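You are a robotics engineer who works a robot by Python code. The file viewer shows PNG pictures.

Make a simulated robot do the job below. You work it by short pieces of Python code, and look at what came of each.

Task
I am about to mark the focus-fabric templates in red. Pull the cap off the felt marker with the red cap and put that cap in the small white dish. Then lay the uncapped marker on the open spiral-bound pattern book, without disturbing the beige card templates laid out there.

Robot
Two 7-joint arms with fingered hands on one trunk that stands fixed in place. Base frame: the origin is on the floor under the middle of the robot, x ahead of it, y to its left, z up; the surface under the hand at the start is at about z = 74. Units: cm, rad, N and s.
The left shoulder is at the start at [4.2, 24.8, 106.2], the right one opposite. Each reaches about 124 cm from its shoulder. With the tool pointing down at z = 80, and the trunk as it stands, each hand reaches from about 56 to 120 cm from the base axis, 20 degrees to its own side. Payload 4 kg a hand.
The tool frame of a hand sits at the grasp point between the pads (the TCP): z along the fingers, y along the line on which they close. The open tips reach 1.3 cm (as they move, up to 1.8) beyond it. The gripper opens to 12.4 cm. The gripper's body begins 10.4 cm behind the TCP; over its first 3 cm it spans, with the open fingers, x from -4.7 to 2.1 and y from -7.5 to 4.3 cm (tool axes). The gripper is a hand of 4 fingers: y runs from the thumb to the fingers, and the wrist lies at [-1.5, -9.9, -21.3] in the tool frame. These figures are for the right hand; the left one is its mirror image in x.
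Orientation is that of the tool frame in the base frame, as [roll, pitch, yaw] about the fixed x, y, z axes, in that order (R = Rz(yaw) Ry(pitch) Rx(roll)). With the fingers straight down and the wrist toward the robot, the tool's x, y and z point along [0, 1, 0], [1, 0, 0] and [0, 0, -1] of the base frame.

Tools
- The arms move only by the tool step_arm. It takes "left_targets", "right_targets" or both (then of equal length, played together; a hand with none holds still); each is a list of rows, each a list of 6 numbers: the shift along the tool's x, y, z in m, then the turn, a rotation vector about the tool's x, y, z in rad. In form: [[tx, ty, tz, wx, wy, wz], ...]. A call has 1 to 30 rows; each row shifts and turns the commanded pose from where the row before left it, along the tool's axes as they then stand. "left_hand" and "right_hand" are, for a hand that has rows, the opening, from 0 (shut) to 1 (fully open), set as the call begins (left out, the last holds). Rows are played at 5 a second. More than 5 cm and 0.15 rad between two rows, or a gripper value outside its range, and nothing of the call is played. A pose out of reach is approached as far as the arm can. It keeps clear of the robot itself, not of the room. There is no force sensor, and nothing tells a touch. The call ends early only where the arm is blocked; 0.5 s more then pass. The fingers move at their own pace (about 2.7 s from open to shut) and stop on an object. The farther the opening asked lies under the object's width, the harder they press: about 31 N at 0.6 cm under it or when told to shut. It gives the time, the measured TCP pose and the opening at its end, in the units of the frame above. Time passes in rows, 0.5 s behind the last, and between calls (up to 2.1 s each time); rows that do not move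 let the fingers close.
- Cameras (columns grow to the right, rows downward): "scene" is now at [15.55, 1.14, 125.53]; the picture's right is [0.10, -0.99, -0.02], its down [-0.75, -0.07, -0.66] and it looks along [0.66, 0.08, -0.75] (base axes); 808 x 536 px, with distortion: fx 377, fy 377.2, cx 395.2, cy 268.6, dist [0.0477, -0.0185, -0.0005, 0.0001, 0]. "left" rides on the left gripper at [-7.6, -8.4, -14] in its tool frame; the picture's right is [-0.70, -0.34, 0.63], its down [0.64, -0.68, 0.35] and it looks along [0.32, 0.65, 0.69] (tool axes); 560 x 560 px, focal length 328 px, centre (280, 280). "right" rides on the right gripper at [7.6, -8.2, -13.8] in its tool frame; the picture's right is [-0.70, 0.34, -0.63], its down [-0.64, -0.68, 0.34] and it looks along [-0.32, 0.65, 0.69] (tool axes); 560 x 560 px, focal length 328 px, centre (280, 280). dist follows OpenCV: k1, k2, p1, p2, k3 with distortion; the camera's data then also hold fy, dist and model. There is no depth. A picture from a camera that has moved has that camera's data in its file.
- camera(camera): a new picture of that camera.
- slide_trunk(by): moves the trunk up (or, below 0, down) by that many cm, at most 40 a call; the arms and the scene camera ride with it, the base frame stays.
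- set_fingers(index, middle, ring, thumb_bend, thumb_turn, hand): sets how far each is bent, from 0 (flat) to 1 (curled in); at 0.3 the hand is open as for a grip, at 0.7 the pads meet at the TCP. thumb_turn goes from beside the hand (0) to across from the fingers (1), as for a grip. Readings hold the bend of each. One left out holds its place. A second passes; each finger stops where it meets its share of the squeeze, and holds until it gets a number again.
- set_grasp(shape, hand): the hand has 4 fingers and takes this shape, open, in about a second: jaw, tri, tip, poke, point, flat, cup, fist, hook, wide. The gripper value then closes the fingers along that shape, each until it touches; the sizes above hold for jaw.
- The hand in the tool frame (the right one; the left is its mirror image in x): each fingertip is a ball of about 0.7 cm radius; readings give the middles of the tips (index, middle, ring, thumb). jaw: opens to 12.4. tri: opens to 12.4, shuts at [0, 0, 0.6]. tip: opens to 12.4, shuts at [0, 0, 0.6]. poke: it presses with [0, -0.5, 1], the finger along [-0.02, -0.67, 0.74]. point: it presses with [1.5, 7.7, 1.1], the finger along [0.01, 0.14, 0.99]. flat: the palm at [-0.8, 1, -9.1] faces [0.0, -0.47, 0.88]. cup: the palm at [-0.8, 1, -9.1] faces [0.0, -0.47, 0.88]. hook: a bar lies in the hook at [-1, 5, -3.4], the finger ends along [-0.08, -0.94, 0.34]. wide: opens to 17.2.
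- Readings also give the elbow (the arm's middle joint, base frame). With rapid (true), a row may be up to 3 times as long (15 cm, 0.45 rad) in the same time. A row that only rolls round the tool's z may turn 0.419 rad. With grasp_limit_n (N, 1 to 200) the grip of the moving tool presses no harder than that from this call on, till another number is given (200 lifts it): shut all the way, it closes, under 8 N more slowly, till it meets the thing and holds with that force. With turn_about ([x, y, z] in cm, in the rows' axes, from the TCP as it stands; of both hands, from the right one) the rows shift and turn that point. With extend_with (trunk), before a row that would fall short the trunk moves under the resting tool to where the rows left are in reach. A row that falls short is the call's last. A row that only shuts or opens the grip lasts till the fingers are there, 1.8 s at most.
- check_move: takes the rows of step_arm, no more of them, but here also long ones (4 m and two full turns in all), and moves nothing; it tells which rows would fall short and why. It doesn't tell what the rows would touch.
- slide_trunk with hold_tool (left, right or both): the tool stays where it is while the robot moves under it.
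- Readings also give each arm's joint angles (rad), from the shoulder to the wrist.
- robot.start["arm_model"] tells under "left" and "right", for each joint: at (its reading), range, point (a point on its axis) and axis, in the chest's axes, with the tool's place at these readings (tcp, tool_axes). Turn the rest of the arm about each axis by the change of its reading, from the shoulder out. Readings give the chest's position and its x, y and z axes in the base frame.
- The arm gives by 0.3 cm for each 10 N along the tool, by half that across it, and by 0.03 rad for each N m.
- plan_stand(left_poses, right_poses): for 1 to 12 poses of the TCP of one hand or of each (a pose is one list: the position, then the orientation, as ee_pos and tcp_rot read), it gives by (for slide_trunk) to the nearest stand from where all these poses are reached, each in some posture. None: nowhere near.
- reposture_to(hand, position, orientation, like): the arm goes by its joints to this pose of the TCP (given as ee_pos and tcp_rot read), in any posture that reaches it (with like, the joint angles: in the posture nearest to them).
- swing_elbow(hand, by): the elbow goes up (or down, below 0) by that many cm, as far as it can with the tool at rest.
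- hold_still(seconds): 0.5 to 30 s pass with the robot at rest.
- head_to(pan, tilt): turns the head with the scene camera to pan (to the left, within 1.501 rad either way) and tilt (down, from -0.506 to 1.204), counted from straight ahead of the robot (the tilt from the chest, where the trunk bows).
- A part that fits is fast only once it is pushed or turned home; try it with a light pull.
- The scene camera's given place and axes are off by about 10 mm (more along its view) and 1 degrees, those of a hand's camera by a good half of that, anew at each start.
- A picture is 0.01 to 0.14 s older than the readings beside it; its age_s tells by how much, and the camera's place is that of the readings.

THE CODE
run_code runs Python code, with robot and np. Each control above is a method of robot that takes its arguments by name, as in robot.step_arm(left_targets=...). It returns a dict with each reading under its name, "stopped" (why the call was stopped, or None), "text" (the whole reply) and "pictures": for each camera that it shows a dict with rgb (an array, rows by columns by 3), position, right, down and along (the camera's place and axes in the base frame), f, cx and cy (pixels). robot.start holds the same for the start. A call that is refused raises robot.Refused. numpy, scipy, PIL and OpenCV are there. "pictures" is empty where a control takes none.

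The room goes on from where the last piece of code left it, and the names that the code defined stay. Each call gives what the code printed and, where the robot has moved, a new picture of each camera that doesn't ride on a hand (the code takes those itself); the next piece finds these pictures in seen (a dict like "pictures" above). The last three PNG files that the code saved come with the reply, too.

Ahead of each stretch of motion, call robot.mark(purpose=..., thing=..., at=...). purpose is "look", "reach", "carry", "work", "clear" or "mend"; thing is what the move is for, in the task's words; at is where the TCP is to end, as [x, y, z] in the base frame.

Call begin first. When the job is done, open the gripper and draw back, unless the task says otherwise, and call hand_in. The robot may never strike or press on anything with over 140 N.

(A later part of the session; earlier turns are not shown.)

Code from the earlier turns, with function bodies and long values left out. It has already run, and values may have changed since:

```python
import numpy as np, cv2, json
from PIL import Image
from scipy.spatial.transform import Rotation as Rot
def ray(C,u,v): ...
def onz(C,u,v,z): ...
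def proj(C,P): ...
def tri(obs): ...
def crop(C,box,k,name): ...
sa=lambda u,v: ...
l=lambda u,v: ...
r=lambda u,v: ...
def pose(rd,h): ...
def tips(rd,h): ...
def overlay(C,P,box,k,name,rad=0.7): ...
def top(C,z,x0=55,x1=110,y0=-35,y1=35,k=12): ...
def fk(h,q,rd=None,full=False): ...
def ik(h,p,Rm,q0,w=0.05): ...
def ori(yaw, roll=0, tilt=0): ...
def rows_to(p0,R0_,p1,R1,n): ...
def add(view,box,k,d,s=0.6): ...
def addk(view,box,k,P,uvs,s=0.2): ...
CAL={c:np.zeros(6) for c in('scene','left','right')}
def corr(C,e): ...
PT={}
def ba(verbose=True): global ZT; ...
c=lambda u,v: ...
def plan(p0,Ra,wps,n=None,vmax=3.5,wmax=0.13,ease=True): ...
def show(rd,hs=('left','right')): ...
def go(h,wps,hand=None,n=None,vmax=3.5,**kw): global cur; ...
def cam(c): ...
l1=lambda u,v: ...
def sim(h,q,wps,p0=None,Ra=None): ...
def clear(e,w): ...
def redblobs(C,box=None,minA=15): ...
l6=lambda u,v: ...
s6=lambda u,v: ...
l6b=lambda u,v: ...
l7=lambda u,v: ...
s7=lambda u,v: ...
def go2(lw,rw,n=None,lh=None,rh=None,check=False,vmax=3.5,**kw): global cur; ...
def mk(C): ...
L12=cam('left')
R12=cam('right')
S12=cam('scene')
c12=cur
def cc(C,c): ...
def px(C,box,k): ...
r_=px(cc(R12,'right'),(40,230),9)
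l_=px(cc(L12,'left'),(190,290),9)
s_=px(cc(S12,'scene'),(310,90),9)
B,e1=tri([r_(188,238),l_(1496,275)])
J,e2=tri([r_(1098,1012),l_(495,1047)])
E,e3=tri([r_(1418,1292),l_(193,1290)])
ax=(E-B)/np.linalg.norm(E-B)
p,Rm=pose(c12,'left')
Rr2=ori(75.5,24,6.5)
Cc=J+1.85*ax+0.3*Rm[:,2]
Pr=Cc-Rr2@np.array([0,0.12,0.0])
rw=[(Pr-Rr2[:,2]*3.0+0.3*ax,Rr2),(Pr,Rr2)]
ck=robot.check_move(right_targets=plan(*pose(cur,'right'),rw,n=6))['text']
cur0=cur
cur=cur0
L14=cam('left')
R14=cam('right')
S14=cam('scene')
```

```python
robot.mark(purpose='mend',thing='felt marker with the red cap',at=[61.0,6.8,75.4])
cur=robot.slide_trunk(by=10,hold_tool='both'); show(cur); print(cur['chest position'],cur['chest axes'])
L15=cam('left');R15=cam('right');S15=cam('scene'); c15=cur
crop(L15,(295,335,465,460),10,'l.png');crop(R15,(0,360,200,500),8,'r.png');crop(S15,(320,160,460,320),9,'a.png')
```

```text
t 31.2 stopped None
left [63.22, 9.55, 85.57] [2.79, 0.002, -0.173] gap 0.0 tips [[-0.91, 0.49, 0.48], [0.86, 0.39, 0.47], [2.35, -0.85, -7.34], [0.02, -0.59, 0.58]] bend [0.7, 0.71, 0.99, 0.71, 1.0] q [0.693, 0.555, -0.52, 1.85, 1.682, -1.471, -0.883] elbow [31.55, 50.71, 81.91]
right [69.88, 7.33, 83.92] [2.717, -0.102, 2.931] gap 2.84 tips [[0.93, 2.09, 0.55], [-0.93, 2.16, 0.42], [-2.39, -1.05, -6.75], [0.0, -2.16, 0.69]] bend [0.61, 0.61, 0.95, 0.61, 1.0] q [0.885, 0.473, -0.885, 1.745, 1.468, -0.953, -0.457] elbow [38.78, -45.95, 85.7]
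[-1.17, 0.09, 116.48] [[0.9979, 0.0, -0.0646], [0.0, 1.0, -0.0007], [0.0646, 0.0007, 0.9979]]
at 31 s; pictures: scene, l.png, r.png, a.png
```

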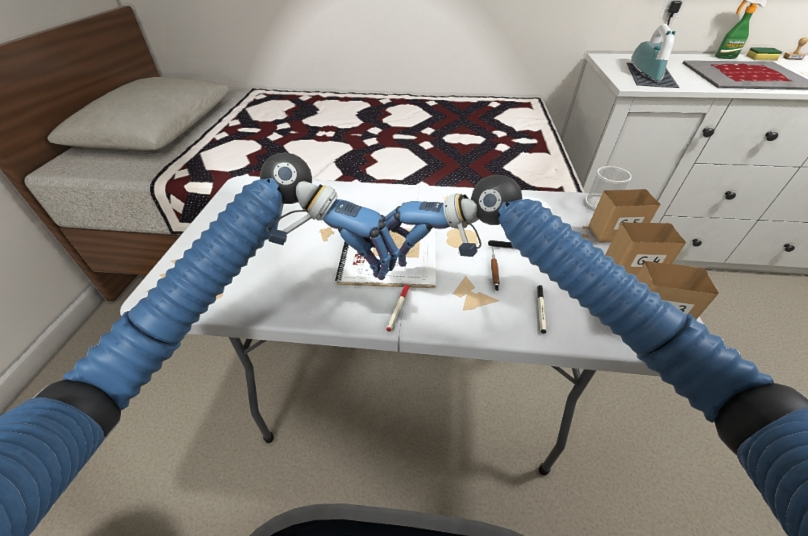

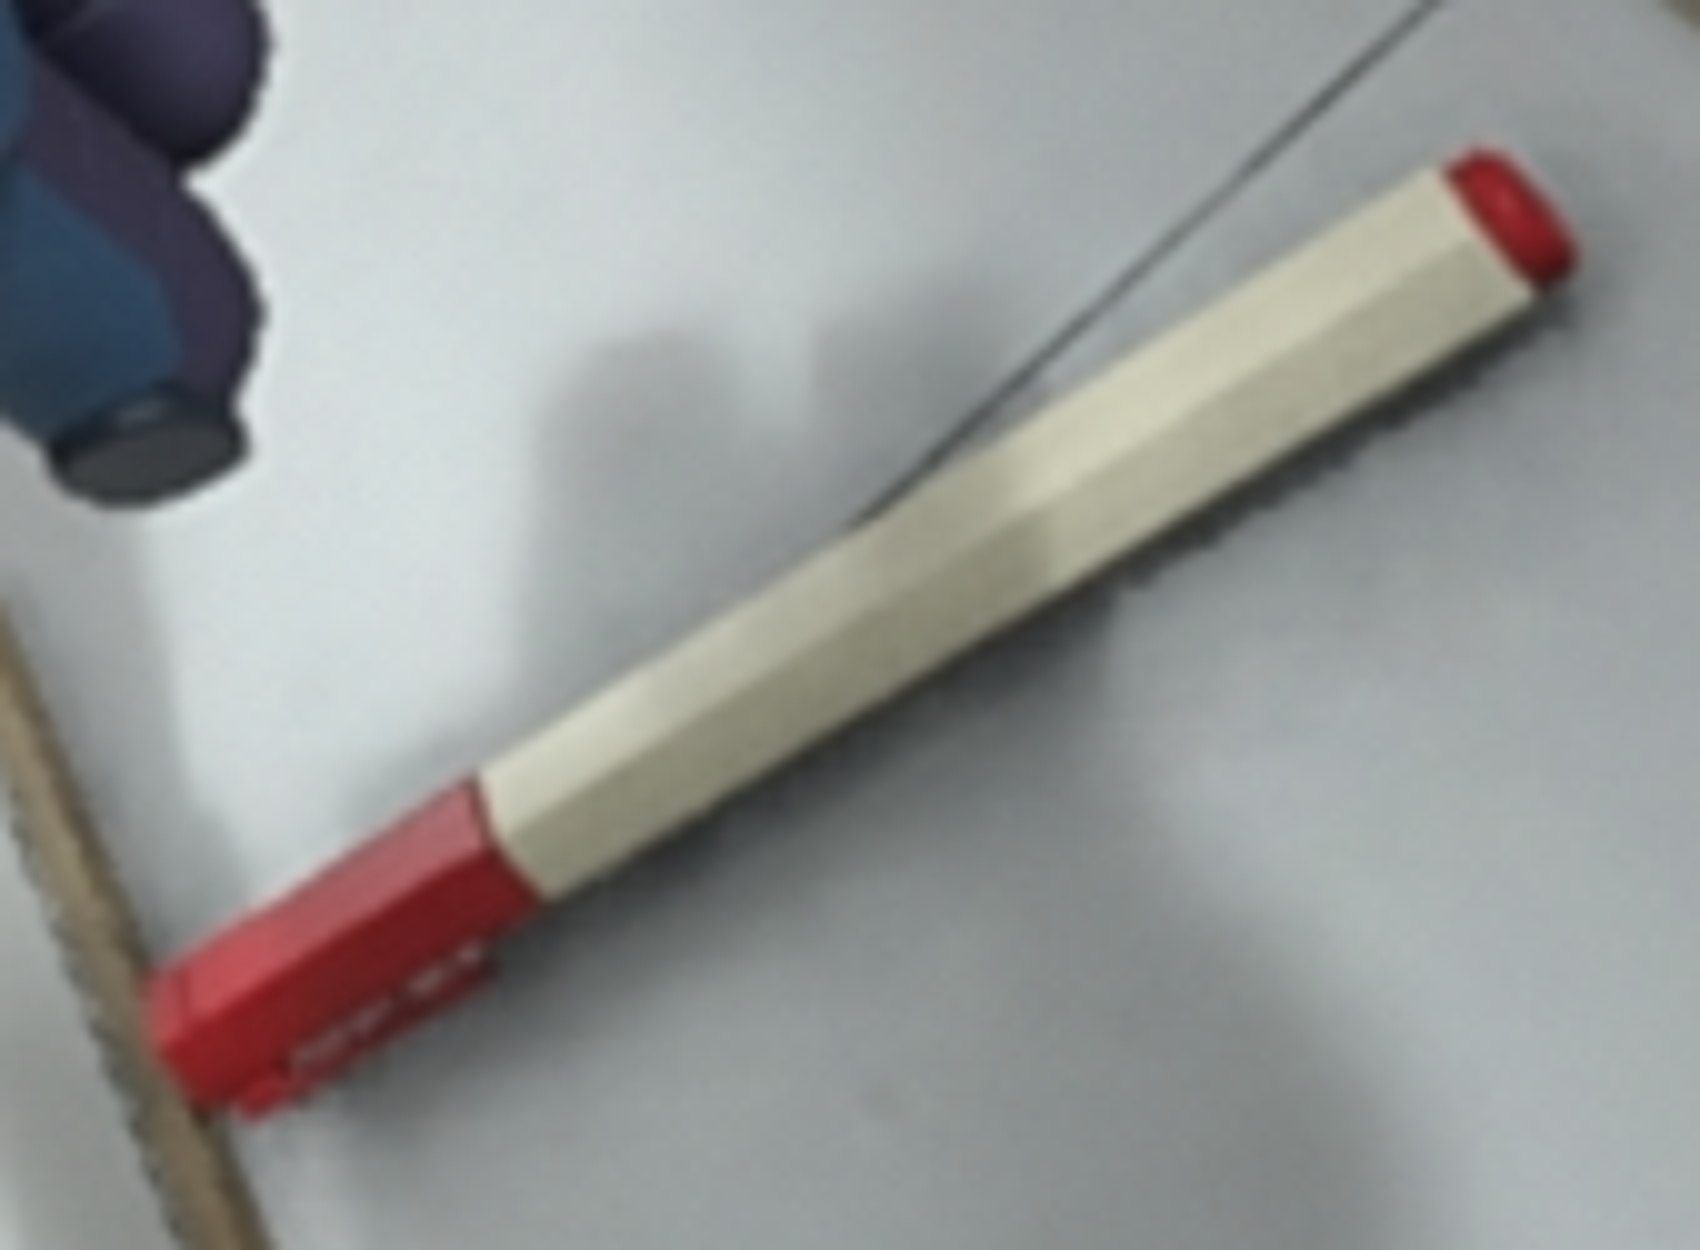

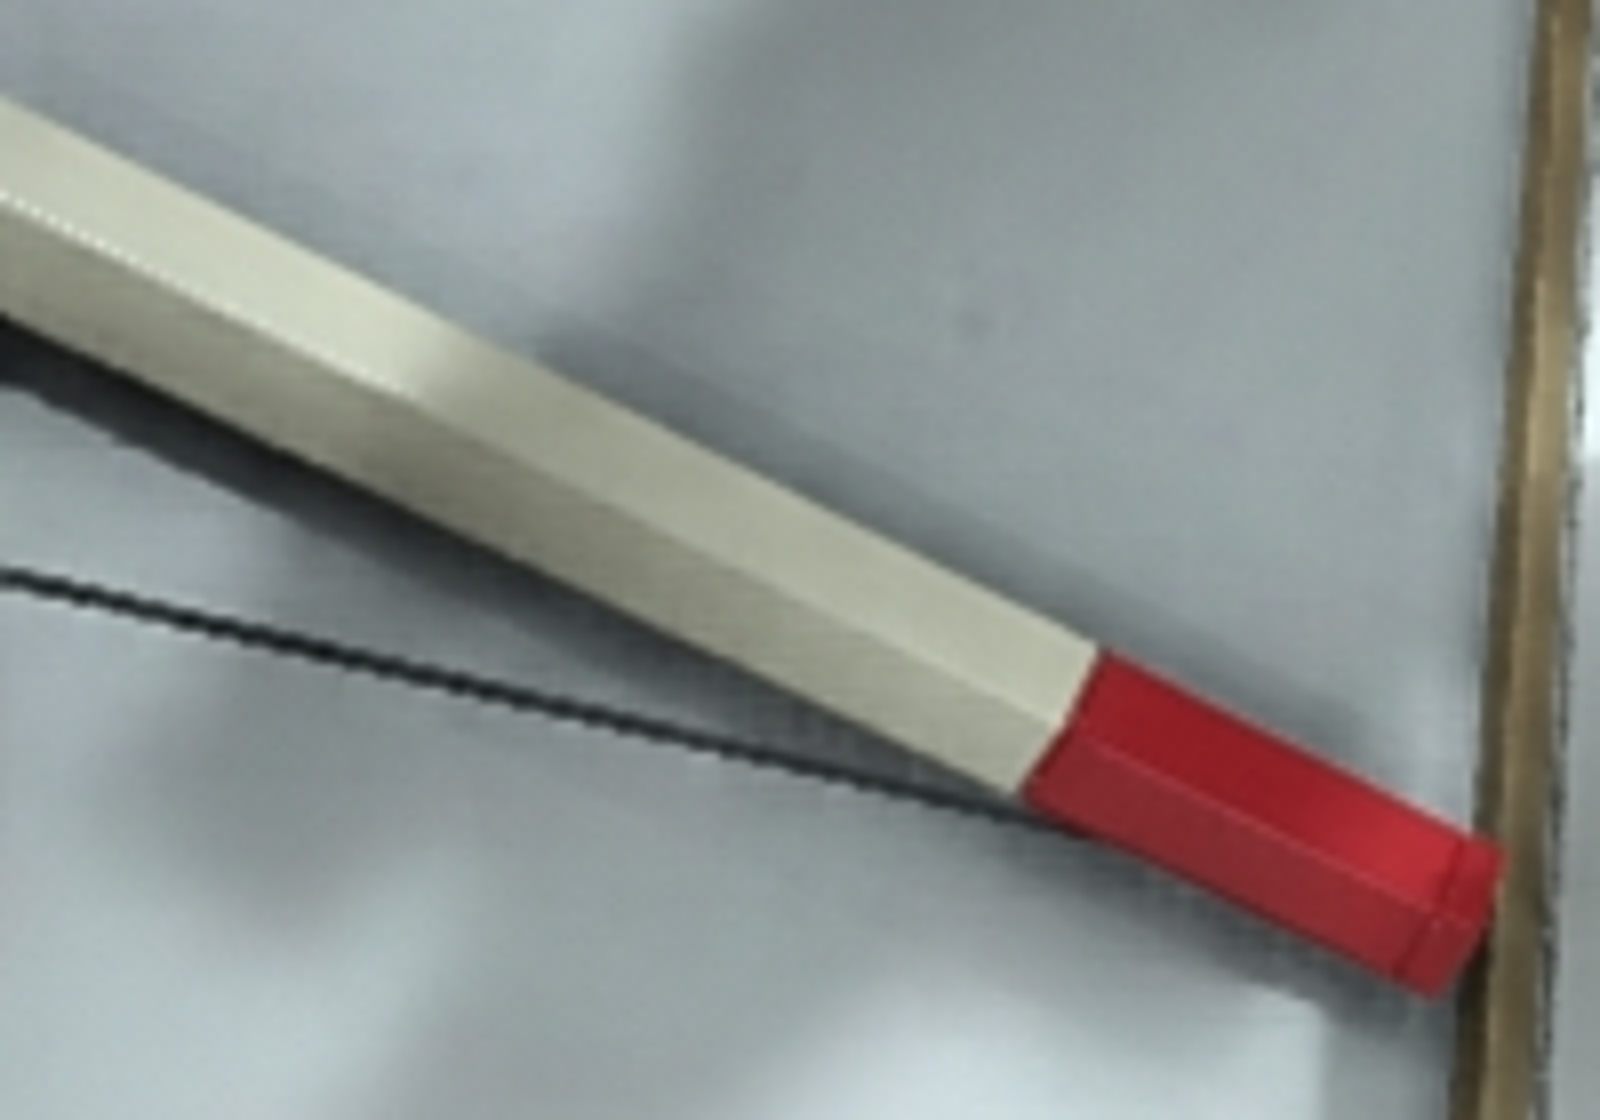

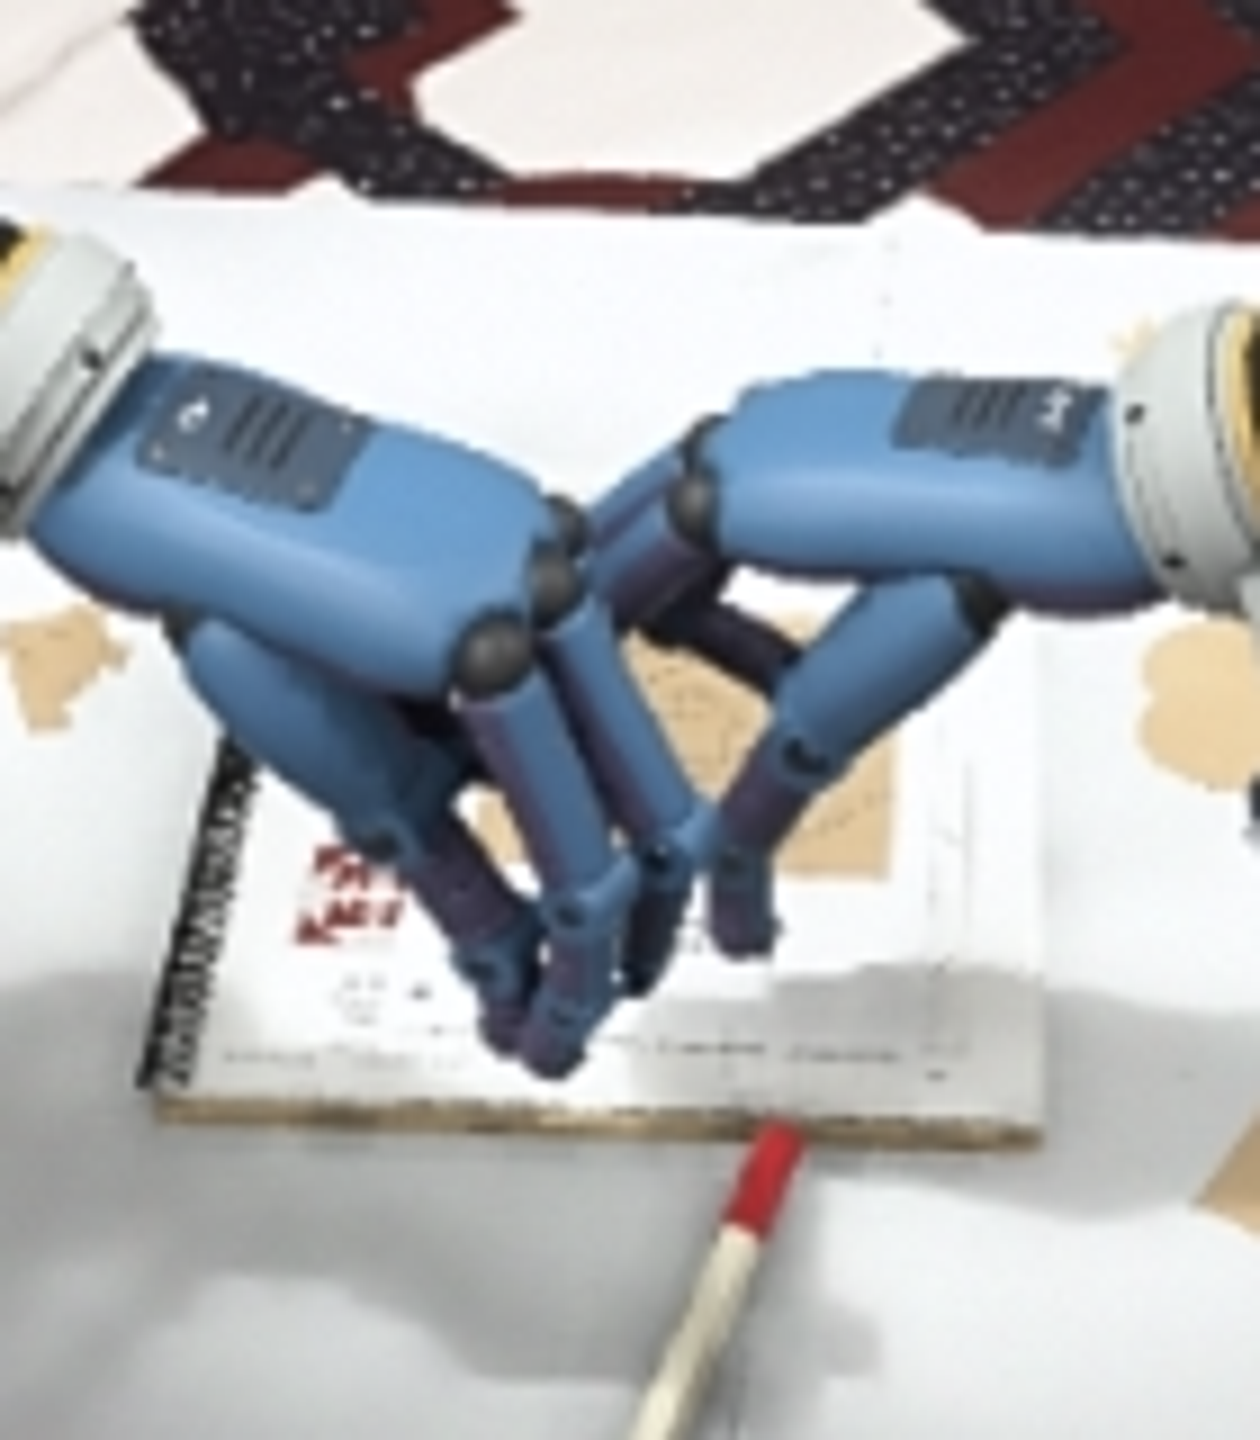

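```python
r_=px(cc(R15,'right'),(0,360),8); l_=px(cc(L15,'left'),(295,335),10)
J,e2=tri([r_(1063,722),l_(512,836)]); E,e3=tri([r_(1470,925),l_(168,1050)]); print(J,e2,E,e3)
zc=74.68
B=onz(*l_(1488,230),zc); J1=onz(*l_(512,836),zc); J2=onz(*r_(1063,722),zc); print(B,J1,J2,onz(*r_(0,205),zc),onz(*r_(1470,925),zc),onz(*l_(168,1050),zc))
J=(J1+J2)/2; ax=(J-B)/np.linalg.norm(J-B); yaw=np.degrees(np.arctan2(ax[1],ax[0])); print(yaw,np.linalg.norm(J-B))
Rg3=ori(yaw-90,-3.5); G=J-5.4*ax; Pg3=np.array([G[0],G[1],75.36])+Rg3[:,1]*0.06
Rr3=ori(yaw+90,30,4); C0=J+1.85*ax
C1=C0-ori(yaw+90,30,0)[:,2]*3.3; Pr3=C1-Rr3@np.array([0,0.3,-0.35]); print(Pg3,Pr3,C1)
lw=[(Pg3+[0,0.3,3.5],Rg3),(Pg3+[0,0,0.3],Rg3)]; rw=[(Pr3+[0.6,-1.0,2.5],Rr3),(Pr3,Rr3)]
go2(lw,rw,check=True)
```

```text
[66.86  5.26 74.62] [0.05, 0.05] [70.45  4.52 74.62] [0.02, 0.02]
[58.03  7.13 74.68] [66.78  5.32 74.68] [66.89  5.24 74.68] [59.17  6.81 74.68] [70.4   4.49 74.68] [70.45  4.57 74.68]
-11.86378835935884 8.994228800211353
[61.54  6.33 75.36] [68.27  3.21 77.09] [68.31  3.28 77.54]
6 every row is in reach
left fingertips at the last pose, as now bent (base frame): [[60.5, 6.0, 75.2], [62.2, 5.7, 75.3], [63.9, 6.2, 83.2], [61.6, 6.9, 75.2]]
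right fingertips at the last pose, as now bent (base frame): [[67.8, 5.3, 77.8], [69.6, 5.0, 77.8], [70.3, -1.5, 82.3], [67.9, 1.6, 75.4]]
at 31 s; pictures: scene
```

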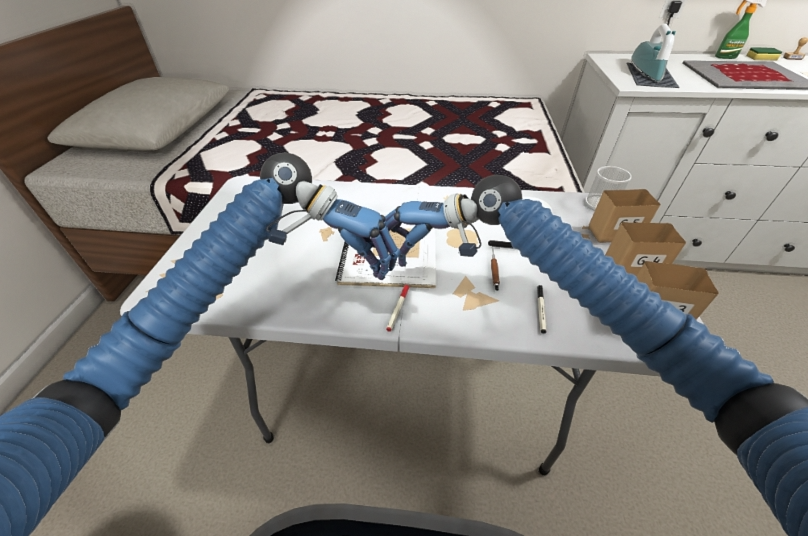

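```python
robot.mark(purpose='mend',thing='felt marker with the red cap',at=[float(x) for x in Pg3])
go2(lw,rw,n=9,lh=0.22,rh=0.24)
L16=cam('left');R16=cam('right');S16=cam('scene'); c16=cur
print(tips(cur,'left'),tips(cur,'right'))
Image.fromarray(overlay(cc(L16,'left'),np.r_[tips(cur,'left'),tips(cur,'right')],(150,250,410,480),6,None,0.65)).save('l.png')
Image.fromarray(overlay(cc(R16,'right'),np.r_[tips(cur,'left'),tips(cur,'right')],(60,180,330,440),6,None,0.65)).save('r.png')
```

```text
t 34.2 stopped None
left [61.56, 6.23, 75.76] [-3.079, 0.003, -0.205] gap 2.72 tips [[-0.88, 1.98, 0.53], [0.74, 1.96, 0.44], [2.38, -0.93, -6.69], [0.04, -2.1, 0.68]] bend [0.61, 0.61, 0.95, 0.61, 1.0] q [0.764, 0.524, -0.794, 1.866, 1.33, -1.543, -0.789] elbow [34.27, 48.53, 82.87]
right [68.35, 3.16, 77.14] [2.618, -0.065, 2.969] gap 3.02 tips [[0.88, 2.26, 0.49], [-0.94, 2.18, 0.51], [-2.39, -1.05, -6.75], [-0.01, -2.33, 0.68]] bend [0.61, 0.6, 0.95, 0.6, 1.0] q [0.724, 0.529, -0.819, 1.744, 1.588, -0.88, -0.731] elbow [32.58, -48.82, 81.58]
[[60.3   4.51 75.11]
 [61.89  4.19 75.2 ]
 [64.01  6.24 82.49]
 [62.03  8.32 75.21]] [[67.91  5.47 77.9 ]
 [69.68  5.1  77.73]
 [70.3  -1.53 82.29]
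 [67.96  1.52 75.39]]
at 34 s; pictures: scene, l.png, r.png
```

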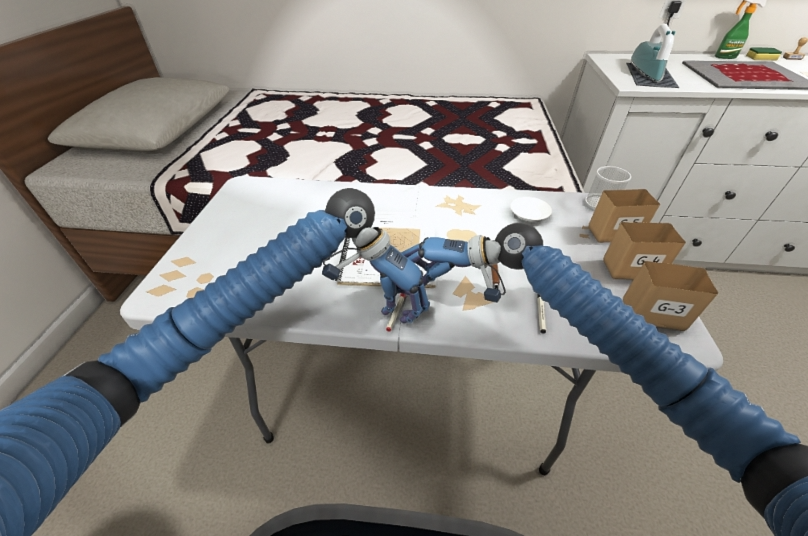

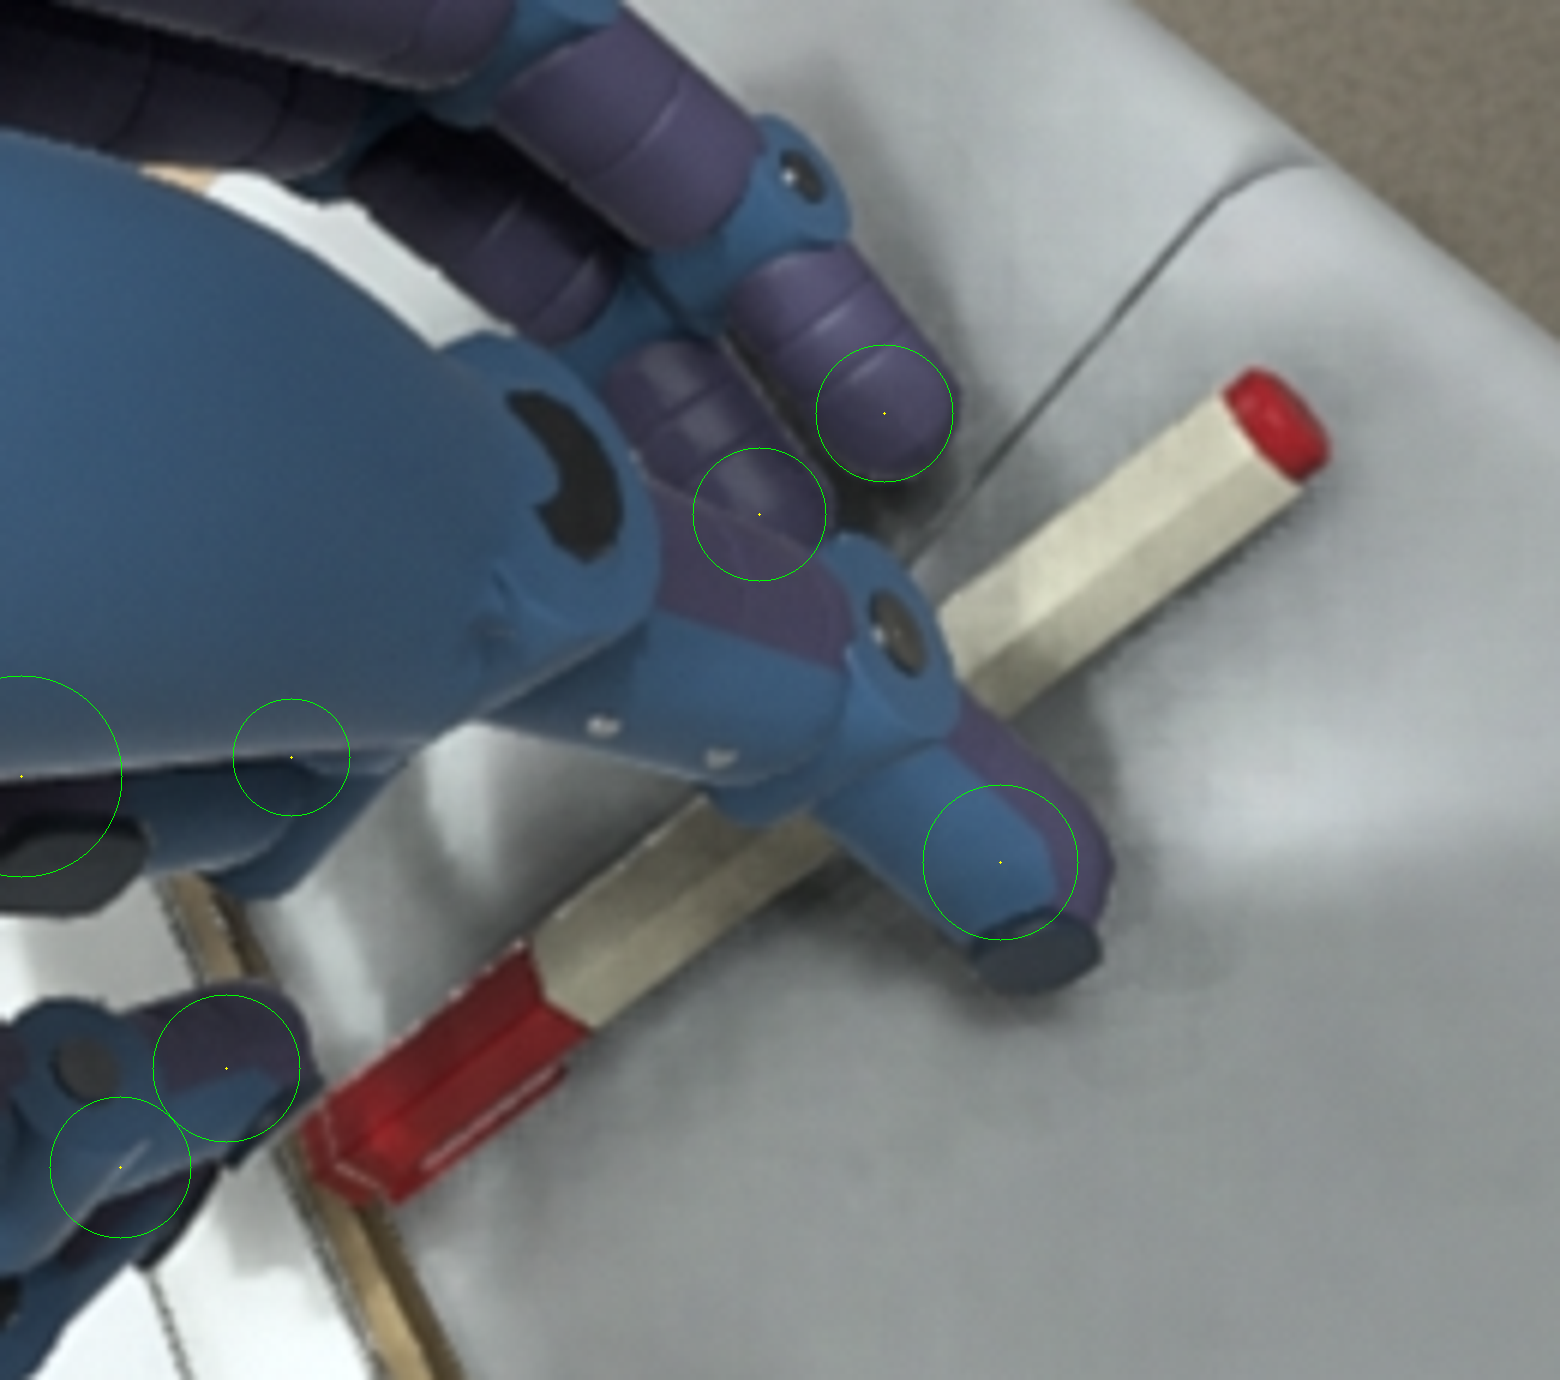

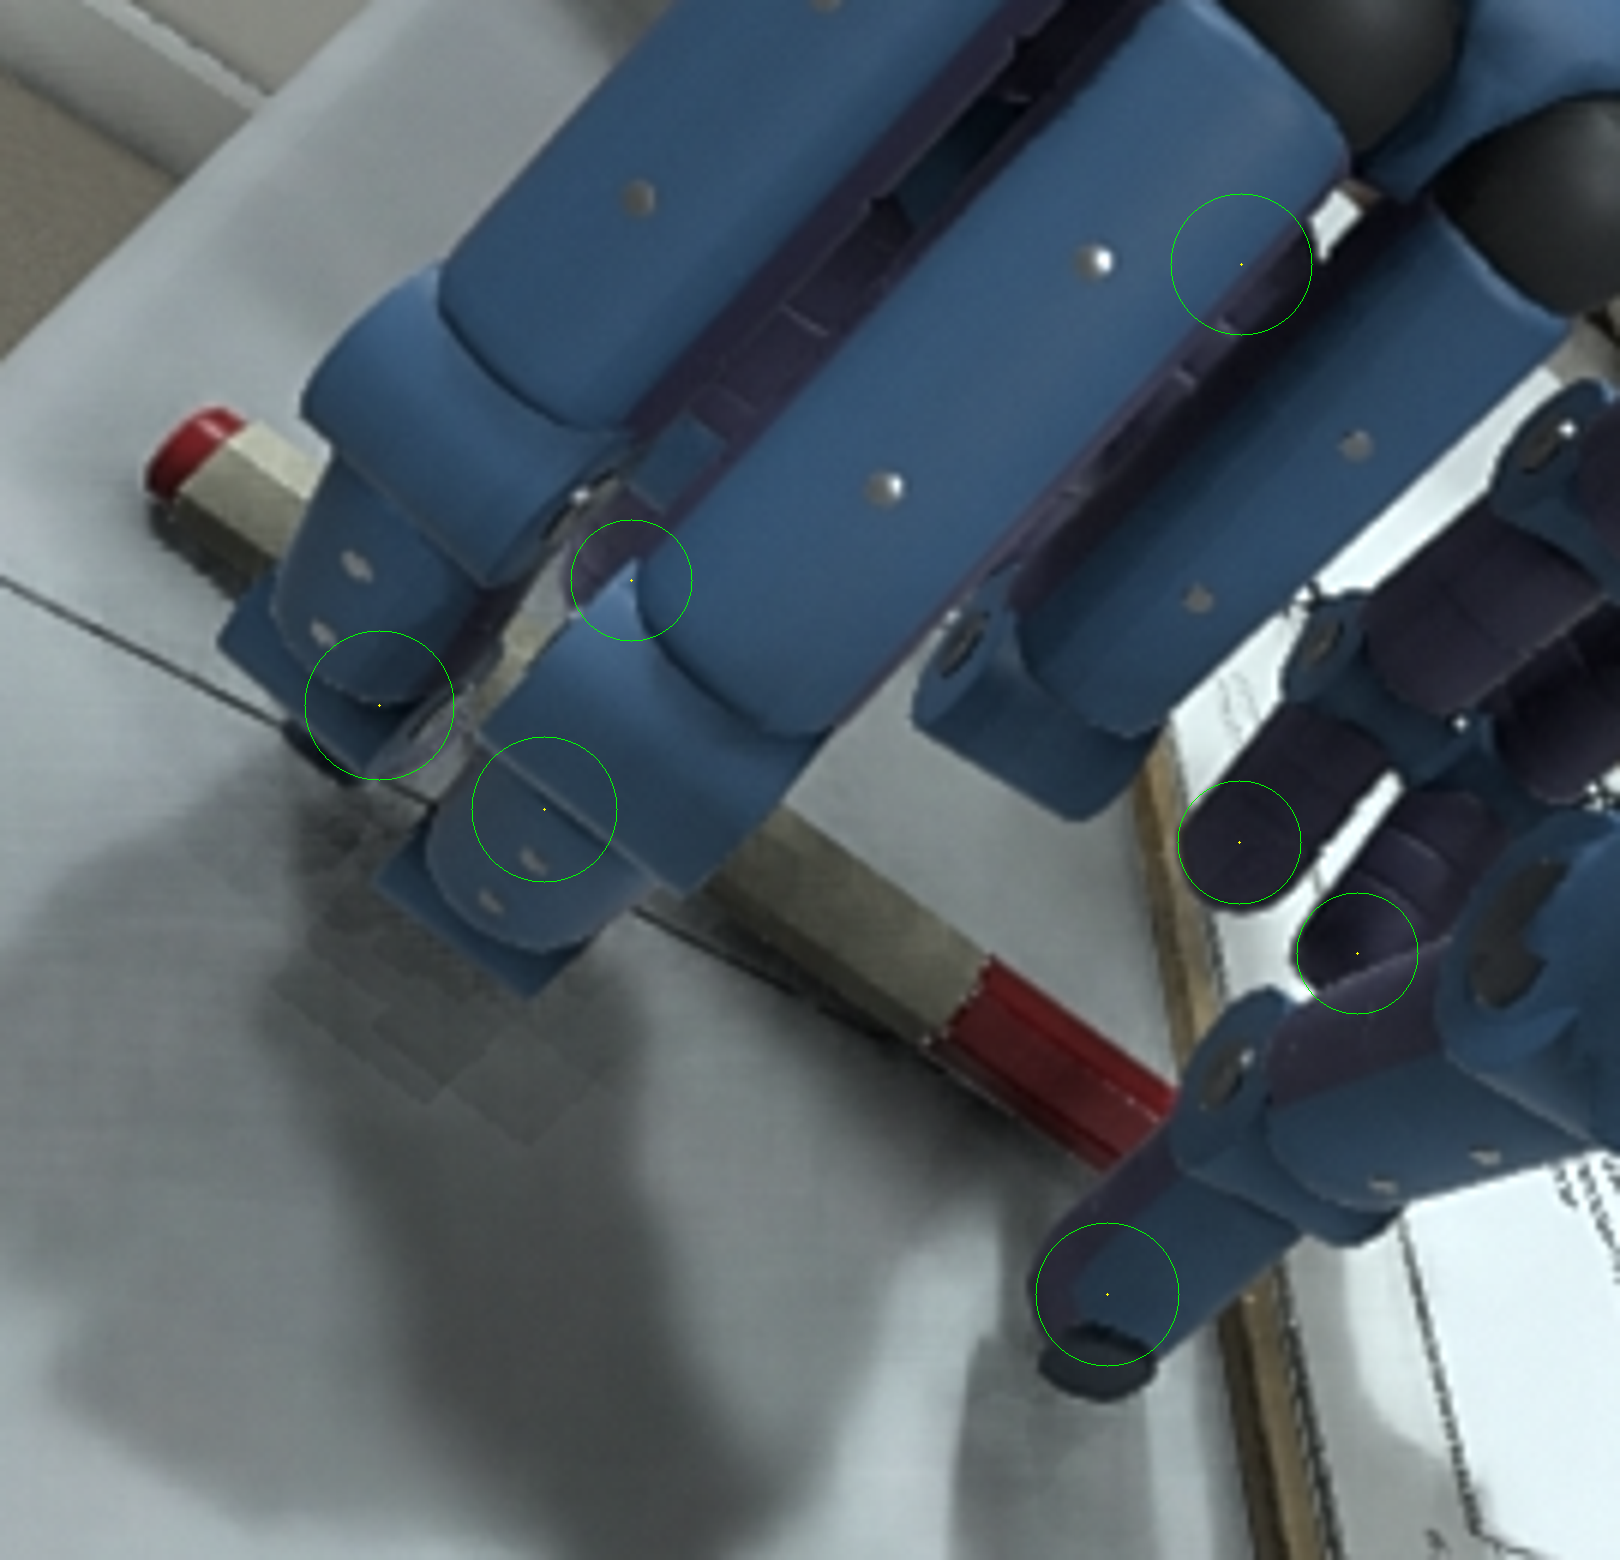

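```python
p,Rm=pose(cur,'left'); d=Rm.T@np.array([0,0.12,-0.42])/100
cur=robot.step_arm(left_targets=[[*map(float,d),0,0,0]]); show(cur,('left',))
cur=robot.step_arm(left_targets=[[0]*6,[0]*6],left_hand=0.0,grasp_limit_n=8); show(cur,('left',))
L17=cam('left');R17=cam('right'); c17=cur
print(tips(cur,'left'))
crop(L17,(180,290,390,470),8,'l.png'); crop(R17,(70,230,290,420),7,'r.png')
```

```text
t 34.6 stopped None
left [61.43, 6.44, 75.31] [-3.078, 0.001, -0.207] gap 2.72 tips [[-0.88, 1.99, 0.41], [0.74, 1.96, 0.44], [2.38, -0.93, -6.69], [0.04, -2.1, 0.68]] bend [0.61, 0.61, 0.95, 0.61, 1.0] q [0.759, 0.525, -0.796, 1.862, 1.328, -1.539, -0.794] elbow [33.97, 48.48, 82.61]
t 36.1 stopped None
left [61.56, 6.39, 75.49] [-3.078, 0.001, -0.207] gap 0.81 tips [[-0.86, 1.02, 0.47], [0.87, 1.02, 0.54], [2.35, -1.04, -7.19], [0.0, -1.18, 0.68]] bend [0.68, 0.68, 0.97, 0.67, 1.0] q [0.759, 0.527, -0.794, 1.864, 1.328, -1.539, -0.794] elbow [34.31, 48.59, 82.76]
[[60.51  5.6  74.96]
 [62.21  5.25 74.89]
 [63.99  6.47 82.73]
 [61.81  7.58 74.89]]
at 36 s; pictures: scene, l.png, r.png
```

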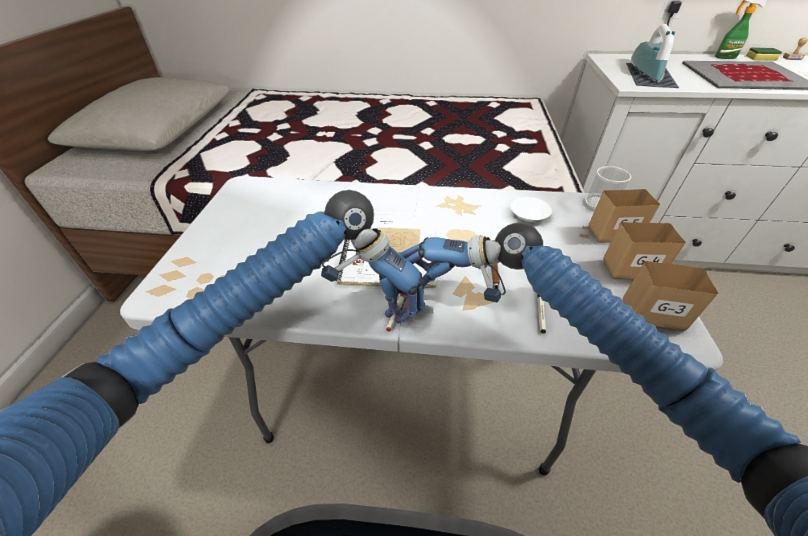

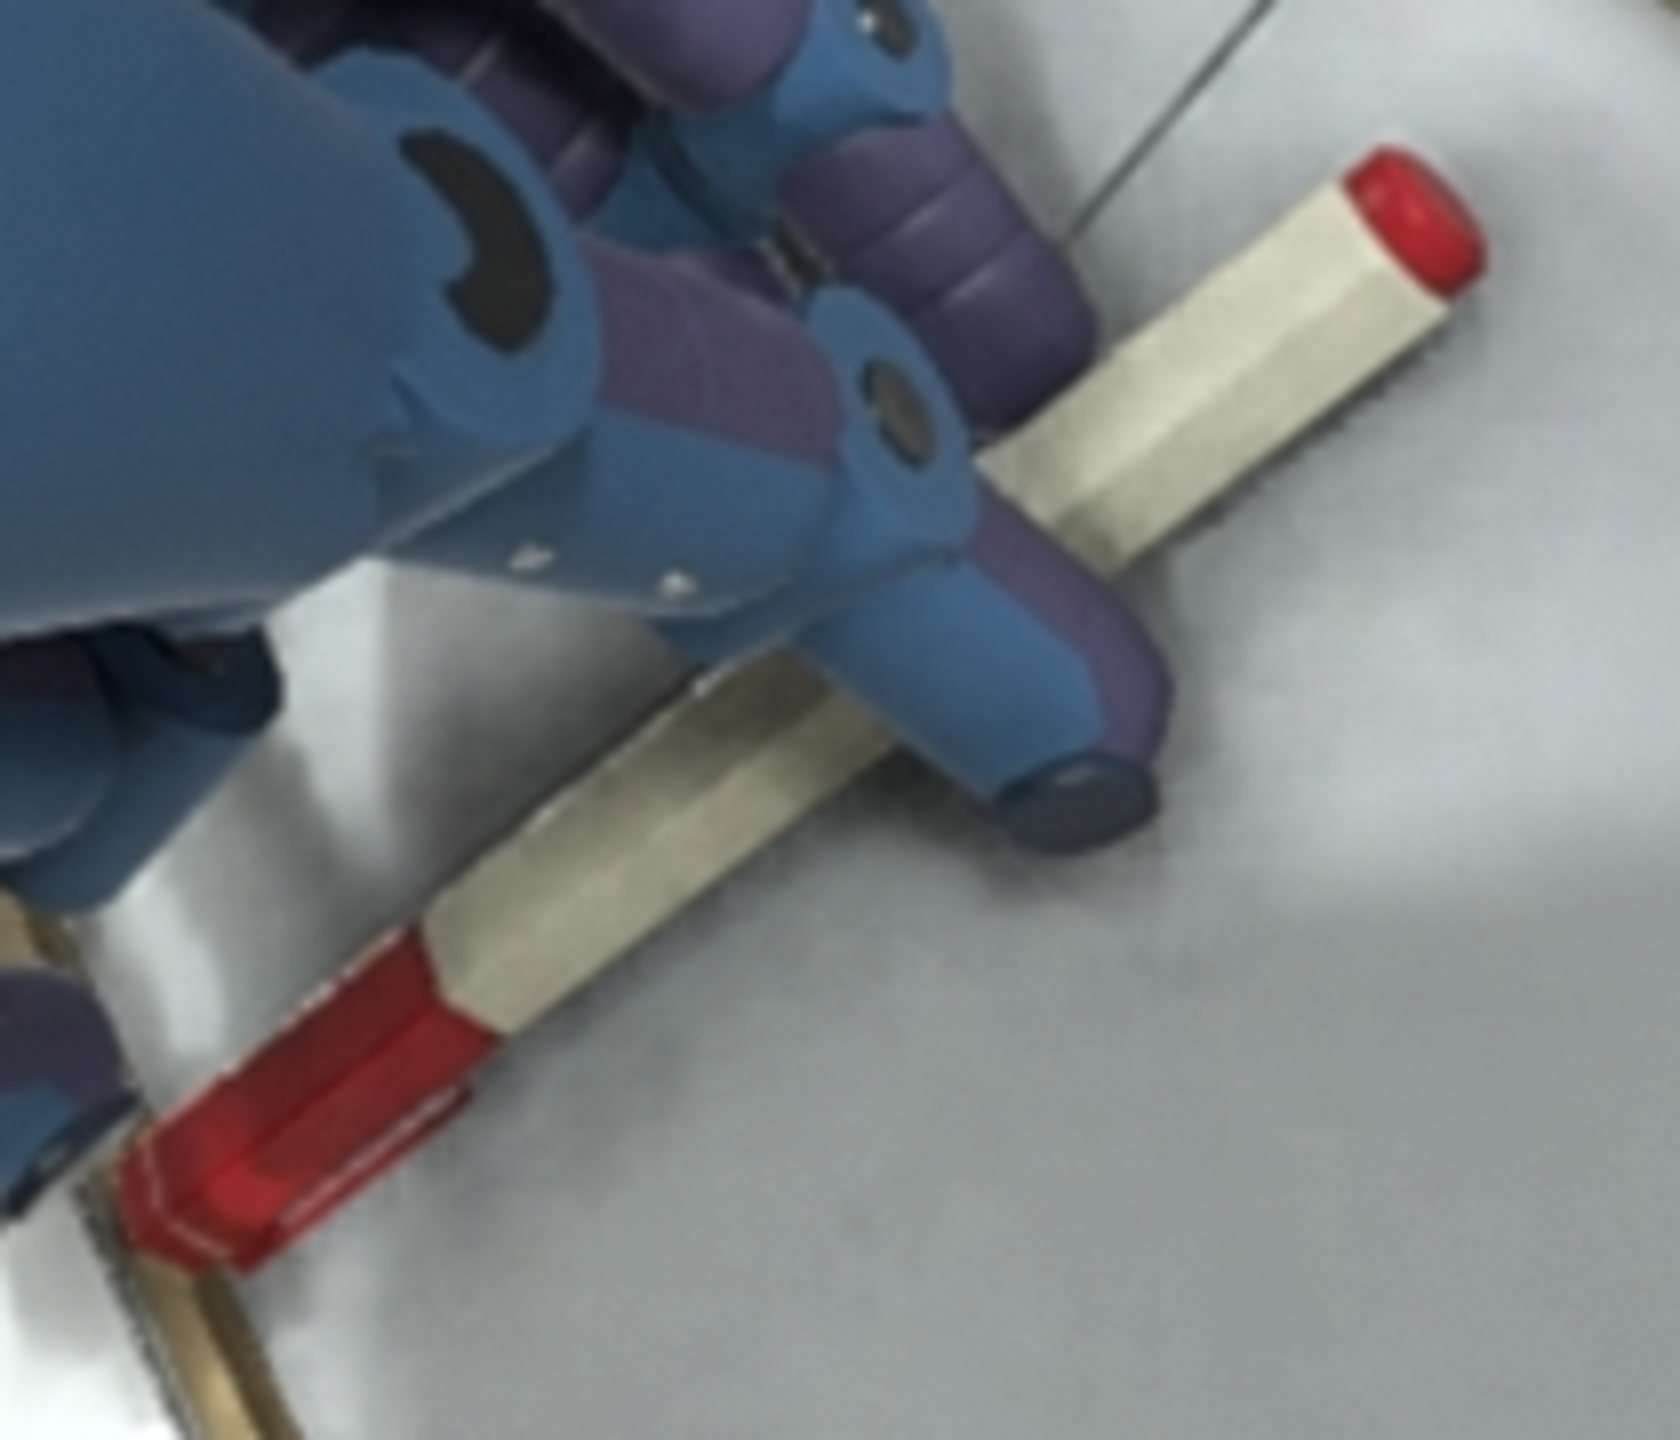

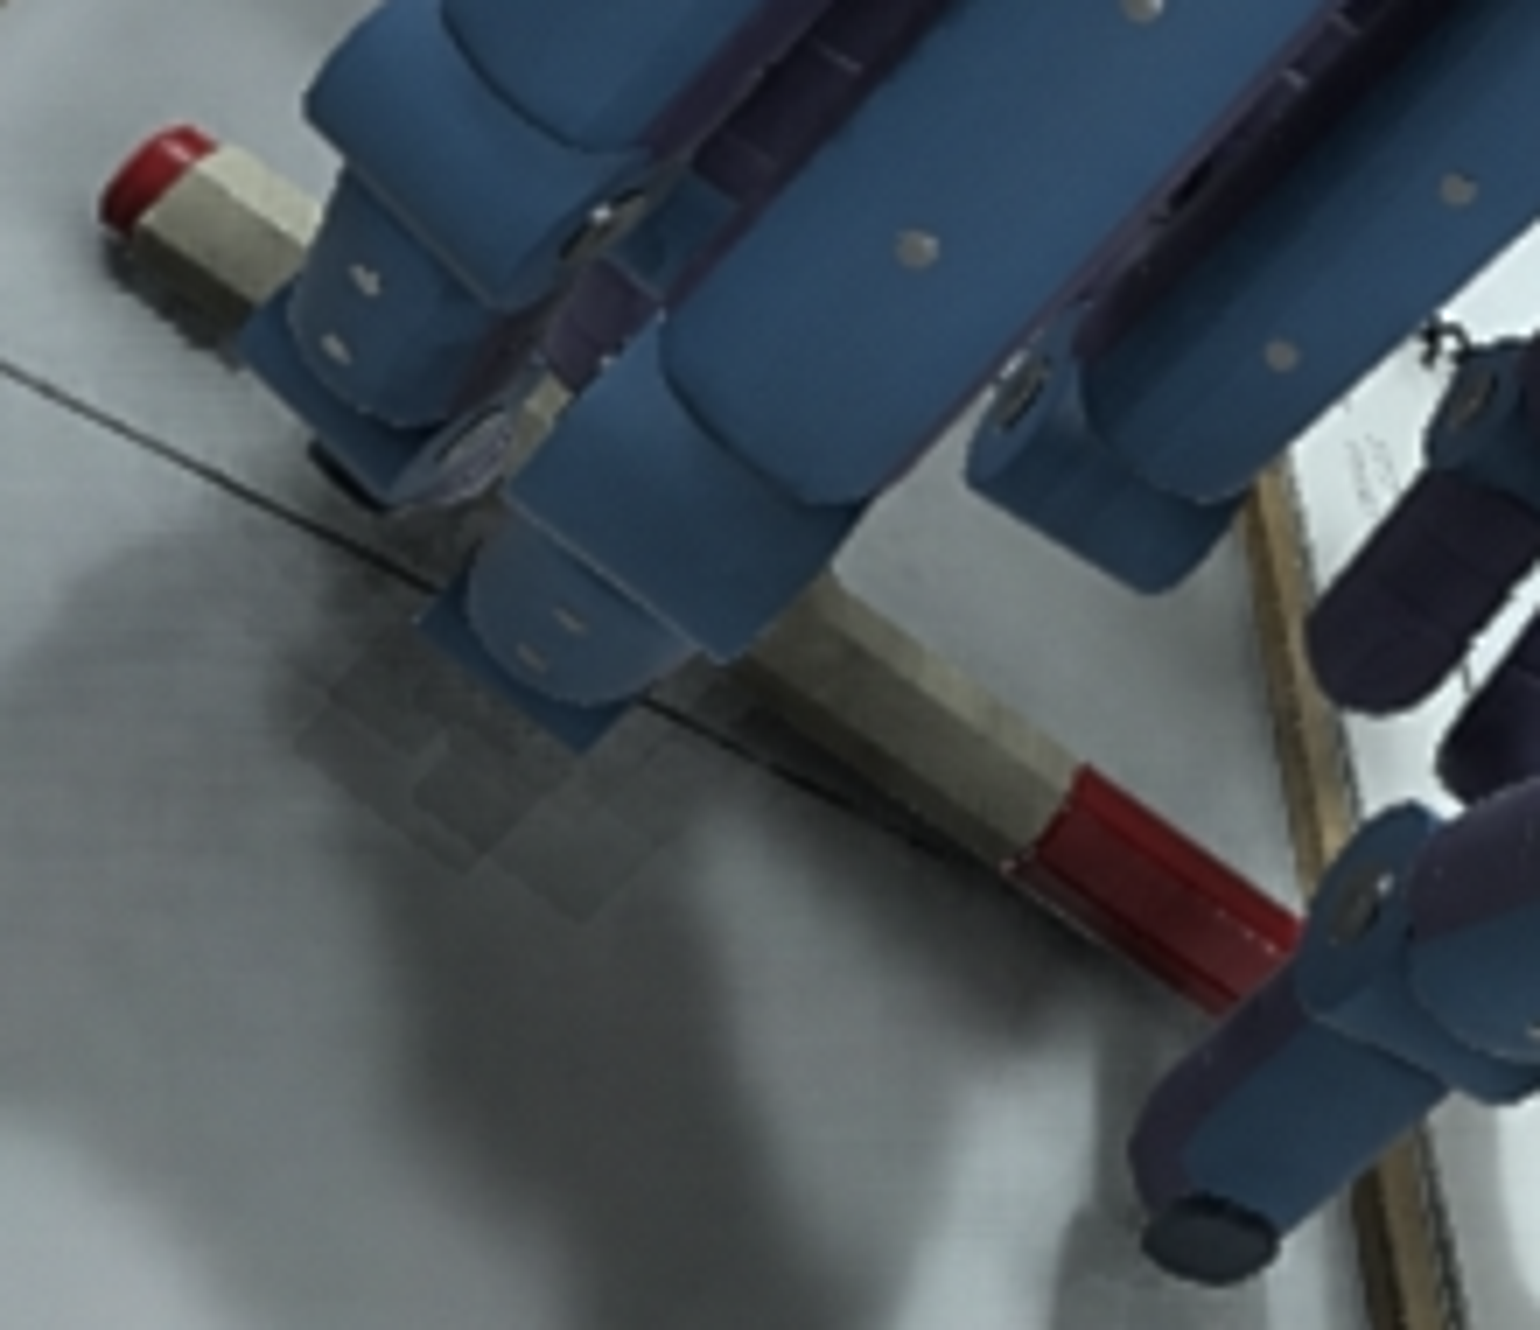

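```python
r_=px(cc(R17,'right'),(70,230),7); l_=px(cc(L17,'left'),(180,290),8)
B,e1=tri([r_(175,200),l_(1393,250)]); J,e2=tri([r_(1047,820),l_(468,977)]); ax=(J-B)/np.linalg.norm(J-B); print(B,e1,J,e2,ax)
ax[2]=0; ax/=np.linalg.norm(ax); C0=J+1.8*ax; C0[2]=74.68
pl,Rl0=pose(cur,'left'); pr,Rr0=pose(cur,'right')
C1=pr+Rr0@np.array([0.0,0.3,-0.4]); print('cap now in right',Rr0.T@(C0-pr),'move',C1-C0,'axis in right',Rr0.T@ax)
Q=Rot.from_rotvec(-ax*np.radians(12)).as_matrix(); print((Q@Rl0)[:,2],Rl0[:,2])
Pl1=C1+Q@(pl-C0)+[0,0,0.1]; Rl1=Q@Rl0
robot.mark(purpose='carry',thing='felt marker with the red cap',at=[float(x) for x in Pl1])
go('left',[(Pl1,Rl1)],n=3)
L18=cam('left');R18=cam('right'); c18=cur
if cur['left_finger_gap']>0.45:
    robot.mark(purpose='reach',thing='red cap',at=[float(x) for x in pr])
    cur=robot.step_arm(right_targets=[[0]*6],right_hand=0.0,grasp_limit_n=10); show(cur)
L19=cam('left');R19=cam('right'); c19=cur
a=overlay(cc(R18,'right'),tips(c18,'right'),(90,190,330,430),4,None,0.65); b=overlay(cc(R19,'right'),tips(c19,'right'),(90,190,330,430),4,None,0.65)
Image.fromarray(np.hstack([a,b])).save('r.png')
a=overlay(cc(L18,'left'),[],(150,270,390,510),4,None); b=overlay(cc(L19,'left'),[],(150,270,390,510),4,None)
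Image.fromarray(np.hstack([a,b])).save('l.png')
```

```text
[58.16  7.24 74.52] [0.01, 0.01] [66.87  5.45 74.53] [0.01, 0.01] [ 0.98 -0.2   0.  ]
cap now in right [-0.12  0.46  3.1 ] move [-0.25 -1.87  2.96] axis in right [-1.    0.01 -0.07]
[-0.03 -0.14 -0.99] [ 0.01  0.06 -1.  ]
t 37.2 stopped None
left [61.26, 4.65, 78.46] [2.995, -0.004, -0.208] gap 0.3 tips [[-0.93, 0.94, 0.41], [0.87, 1.02, 0.54], [2.36, -0.69, -7.83], [0.02, -0.84, 0.6]] bend [0.69, 0.68, 1.0, 0.69, 1.0] q [0.716, 0.517, -0.698, 1.864, 1.471, -1.471, -0.841] elbow [32.86, 48.28, 81.35]
at 37 s; pictures: scene, r.png, l.png
```

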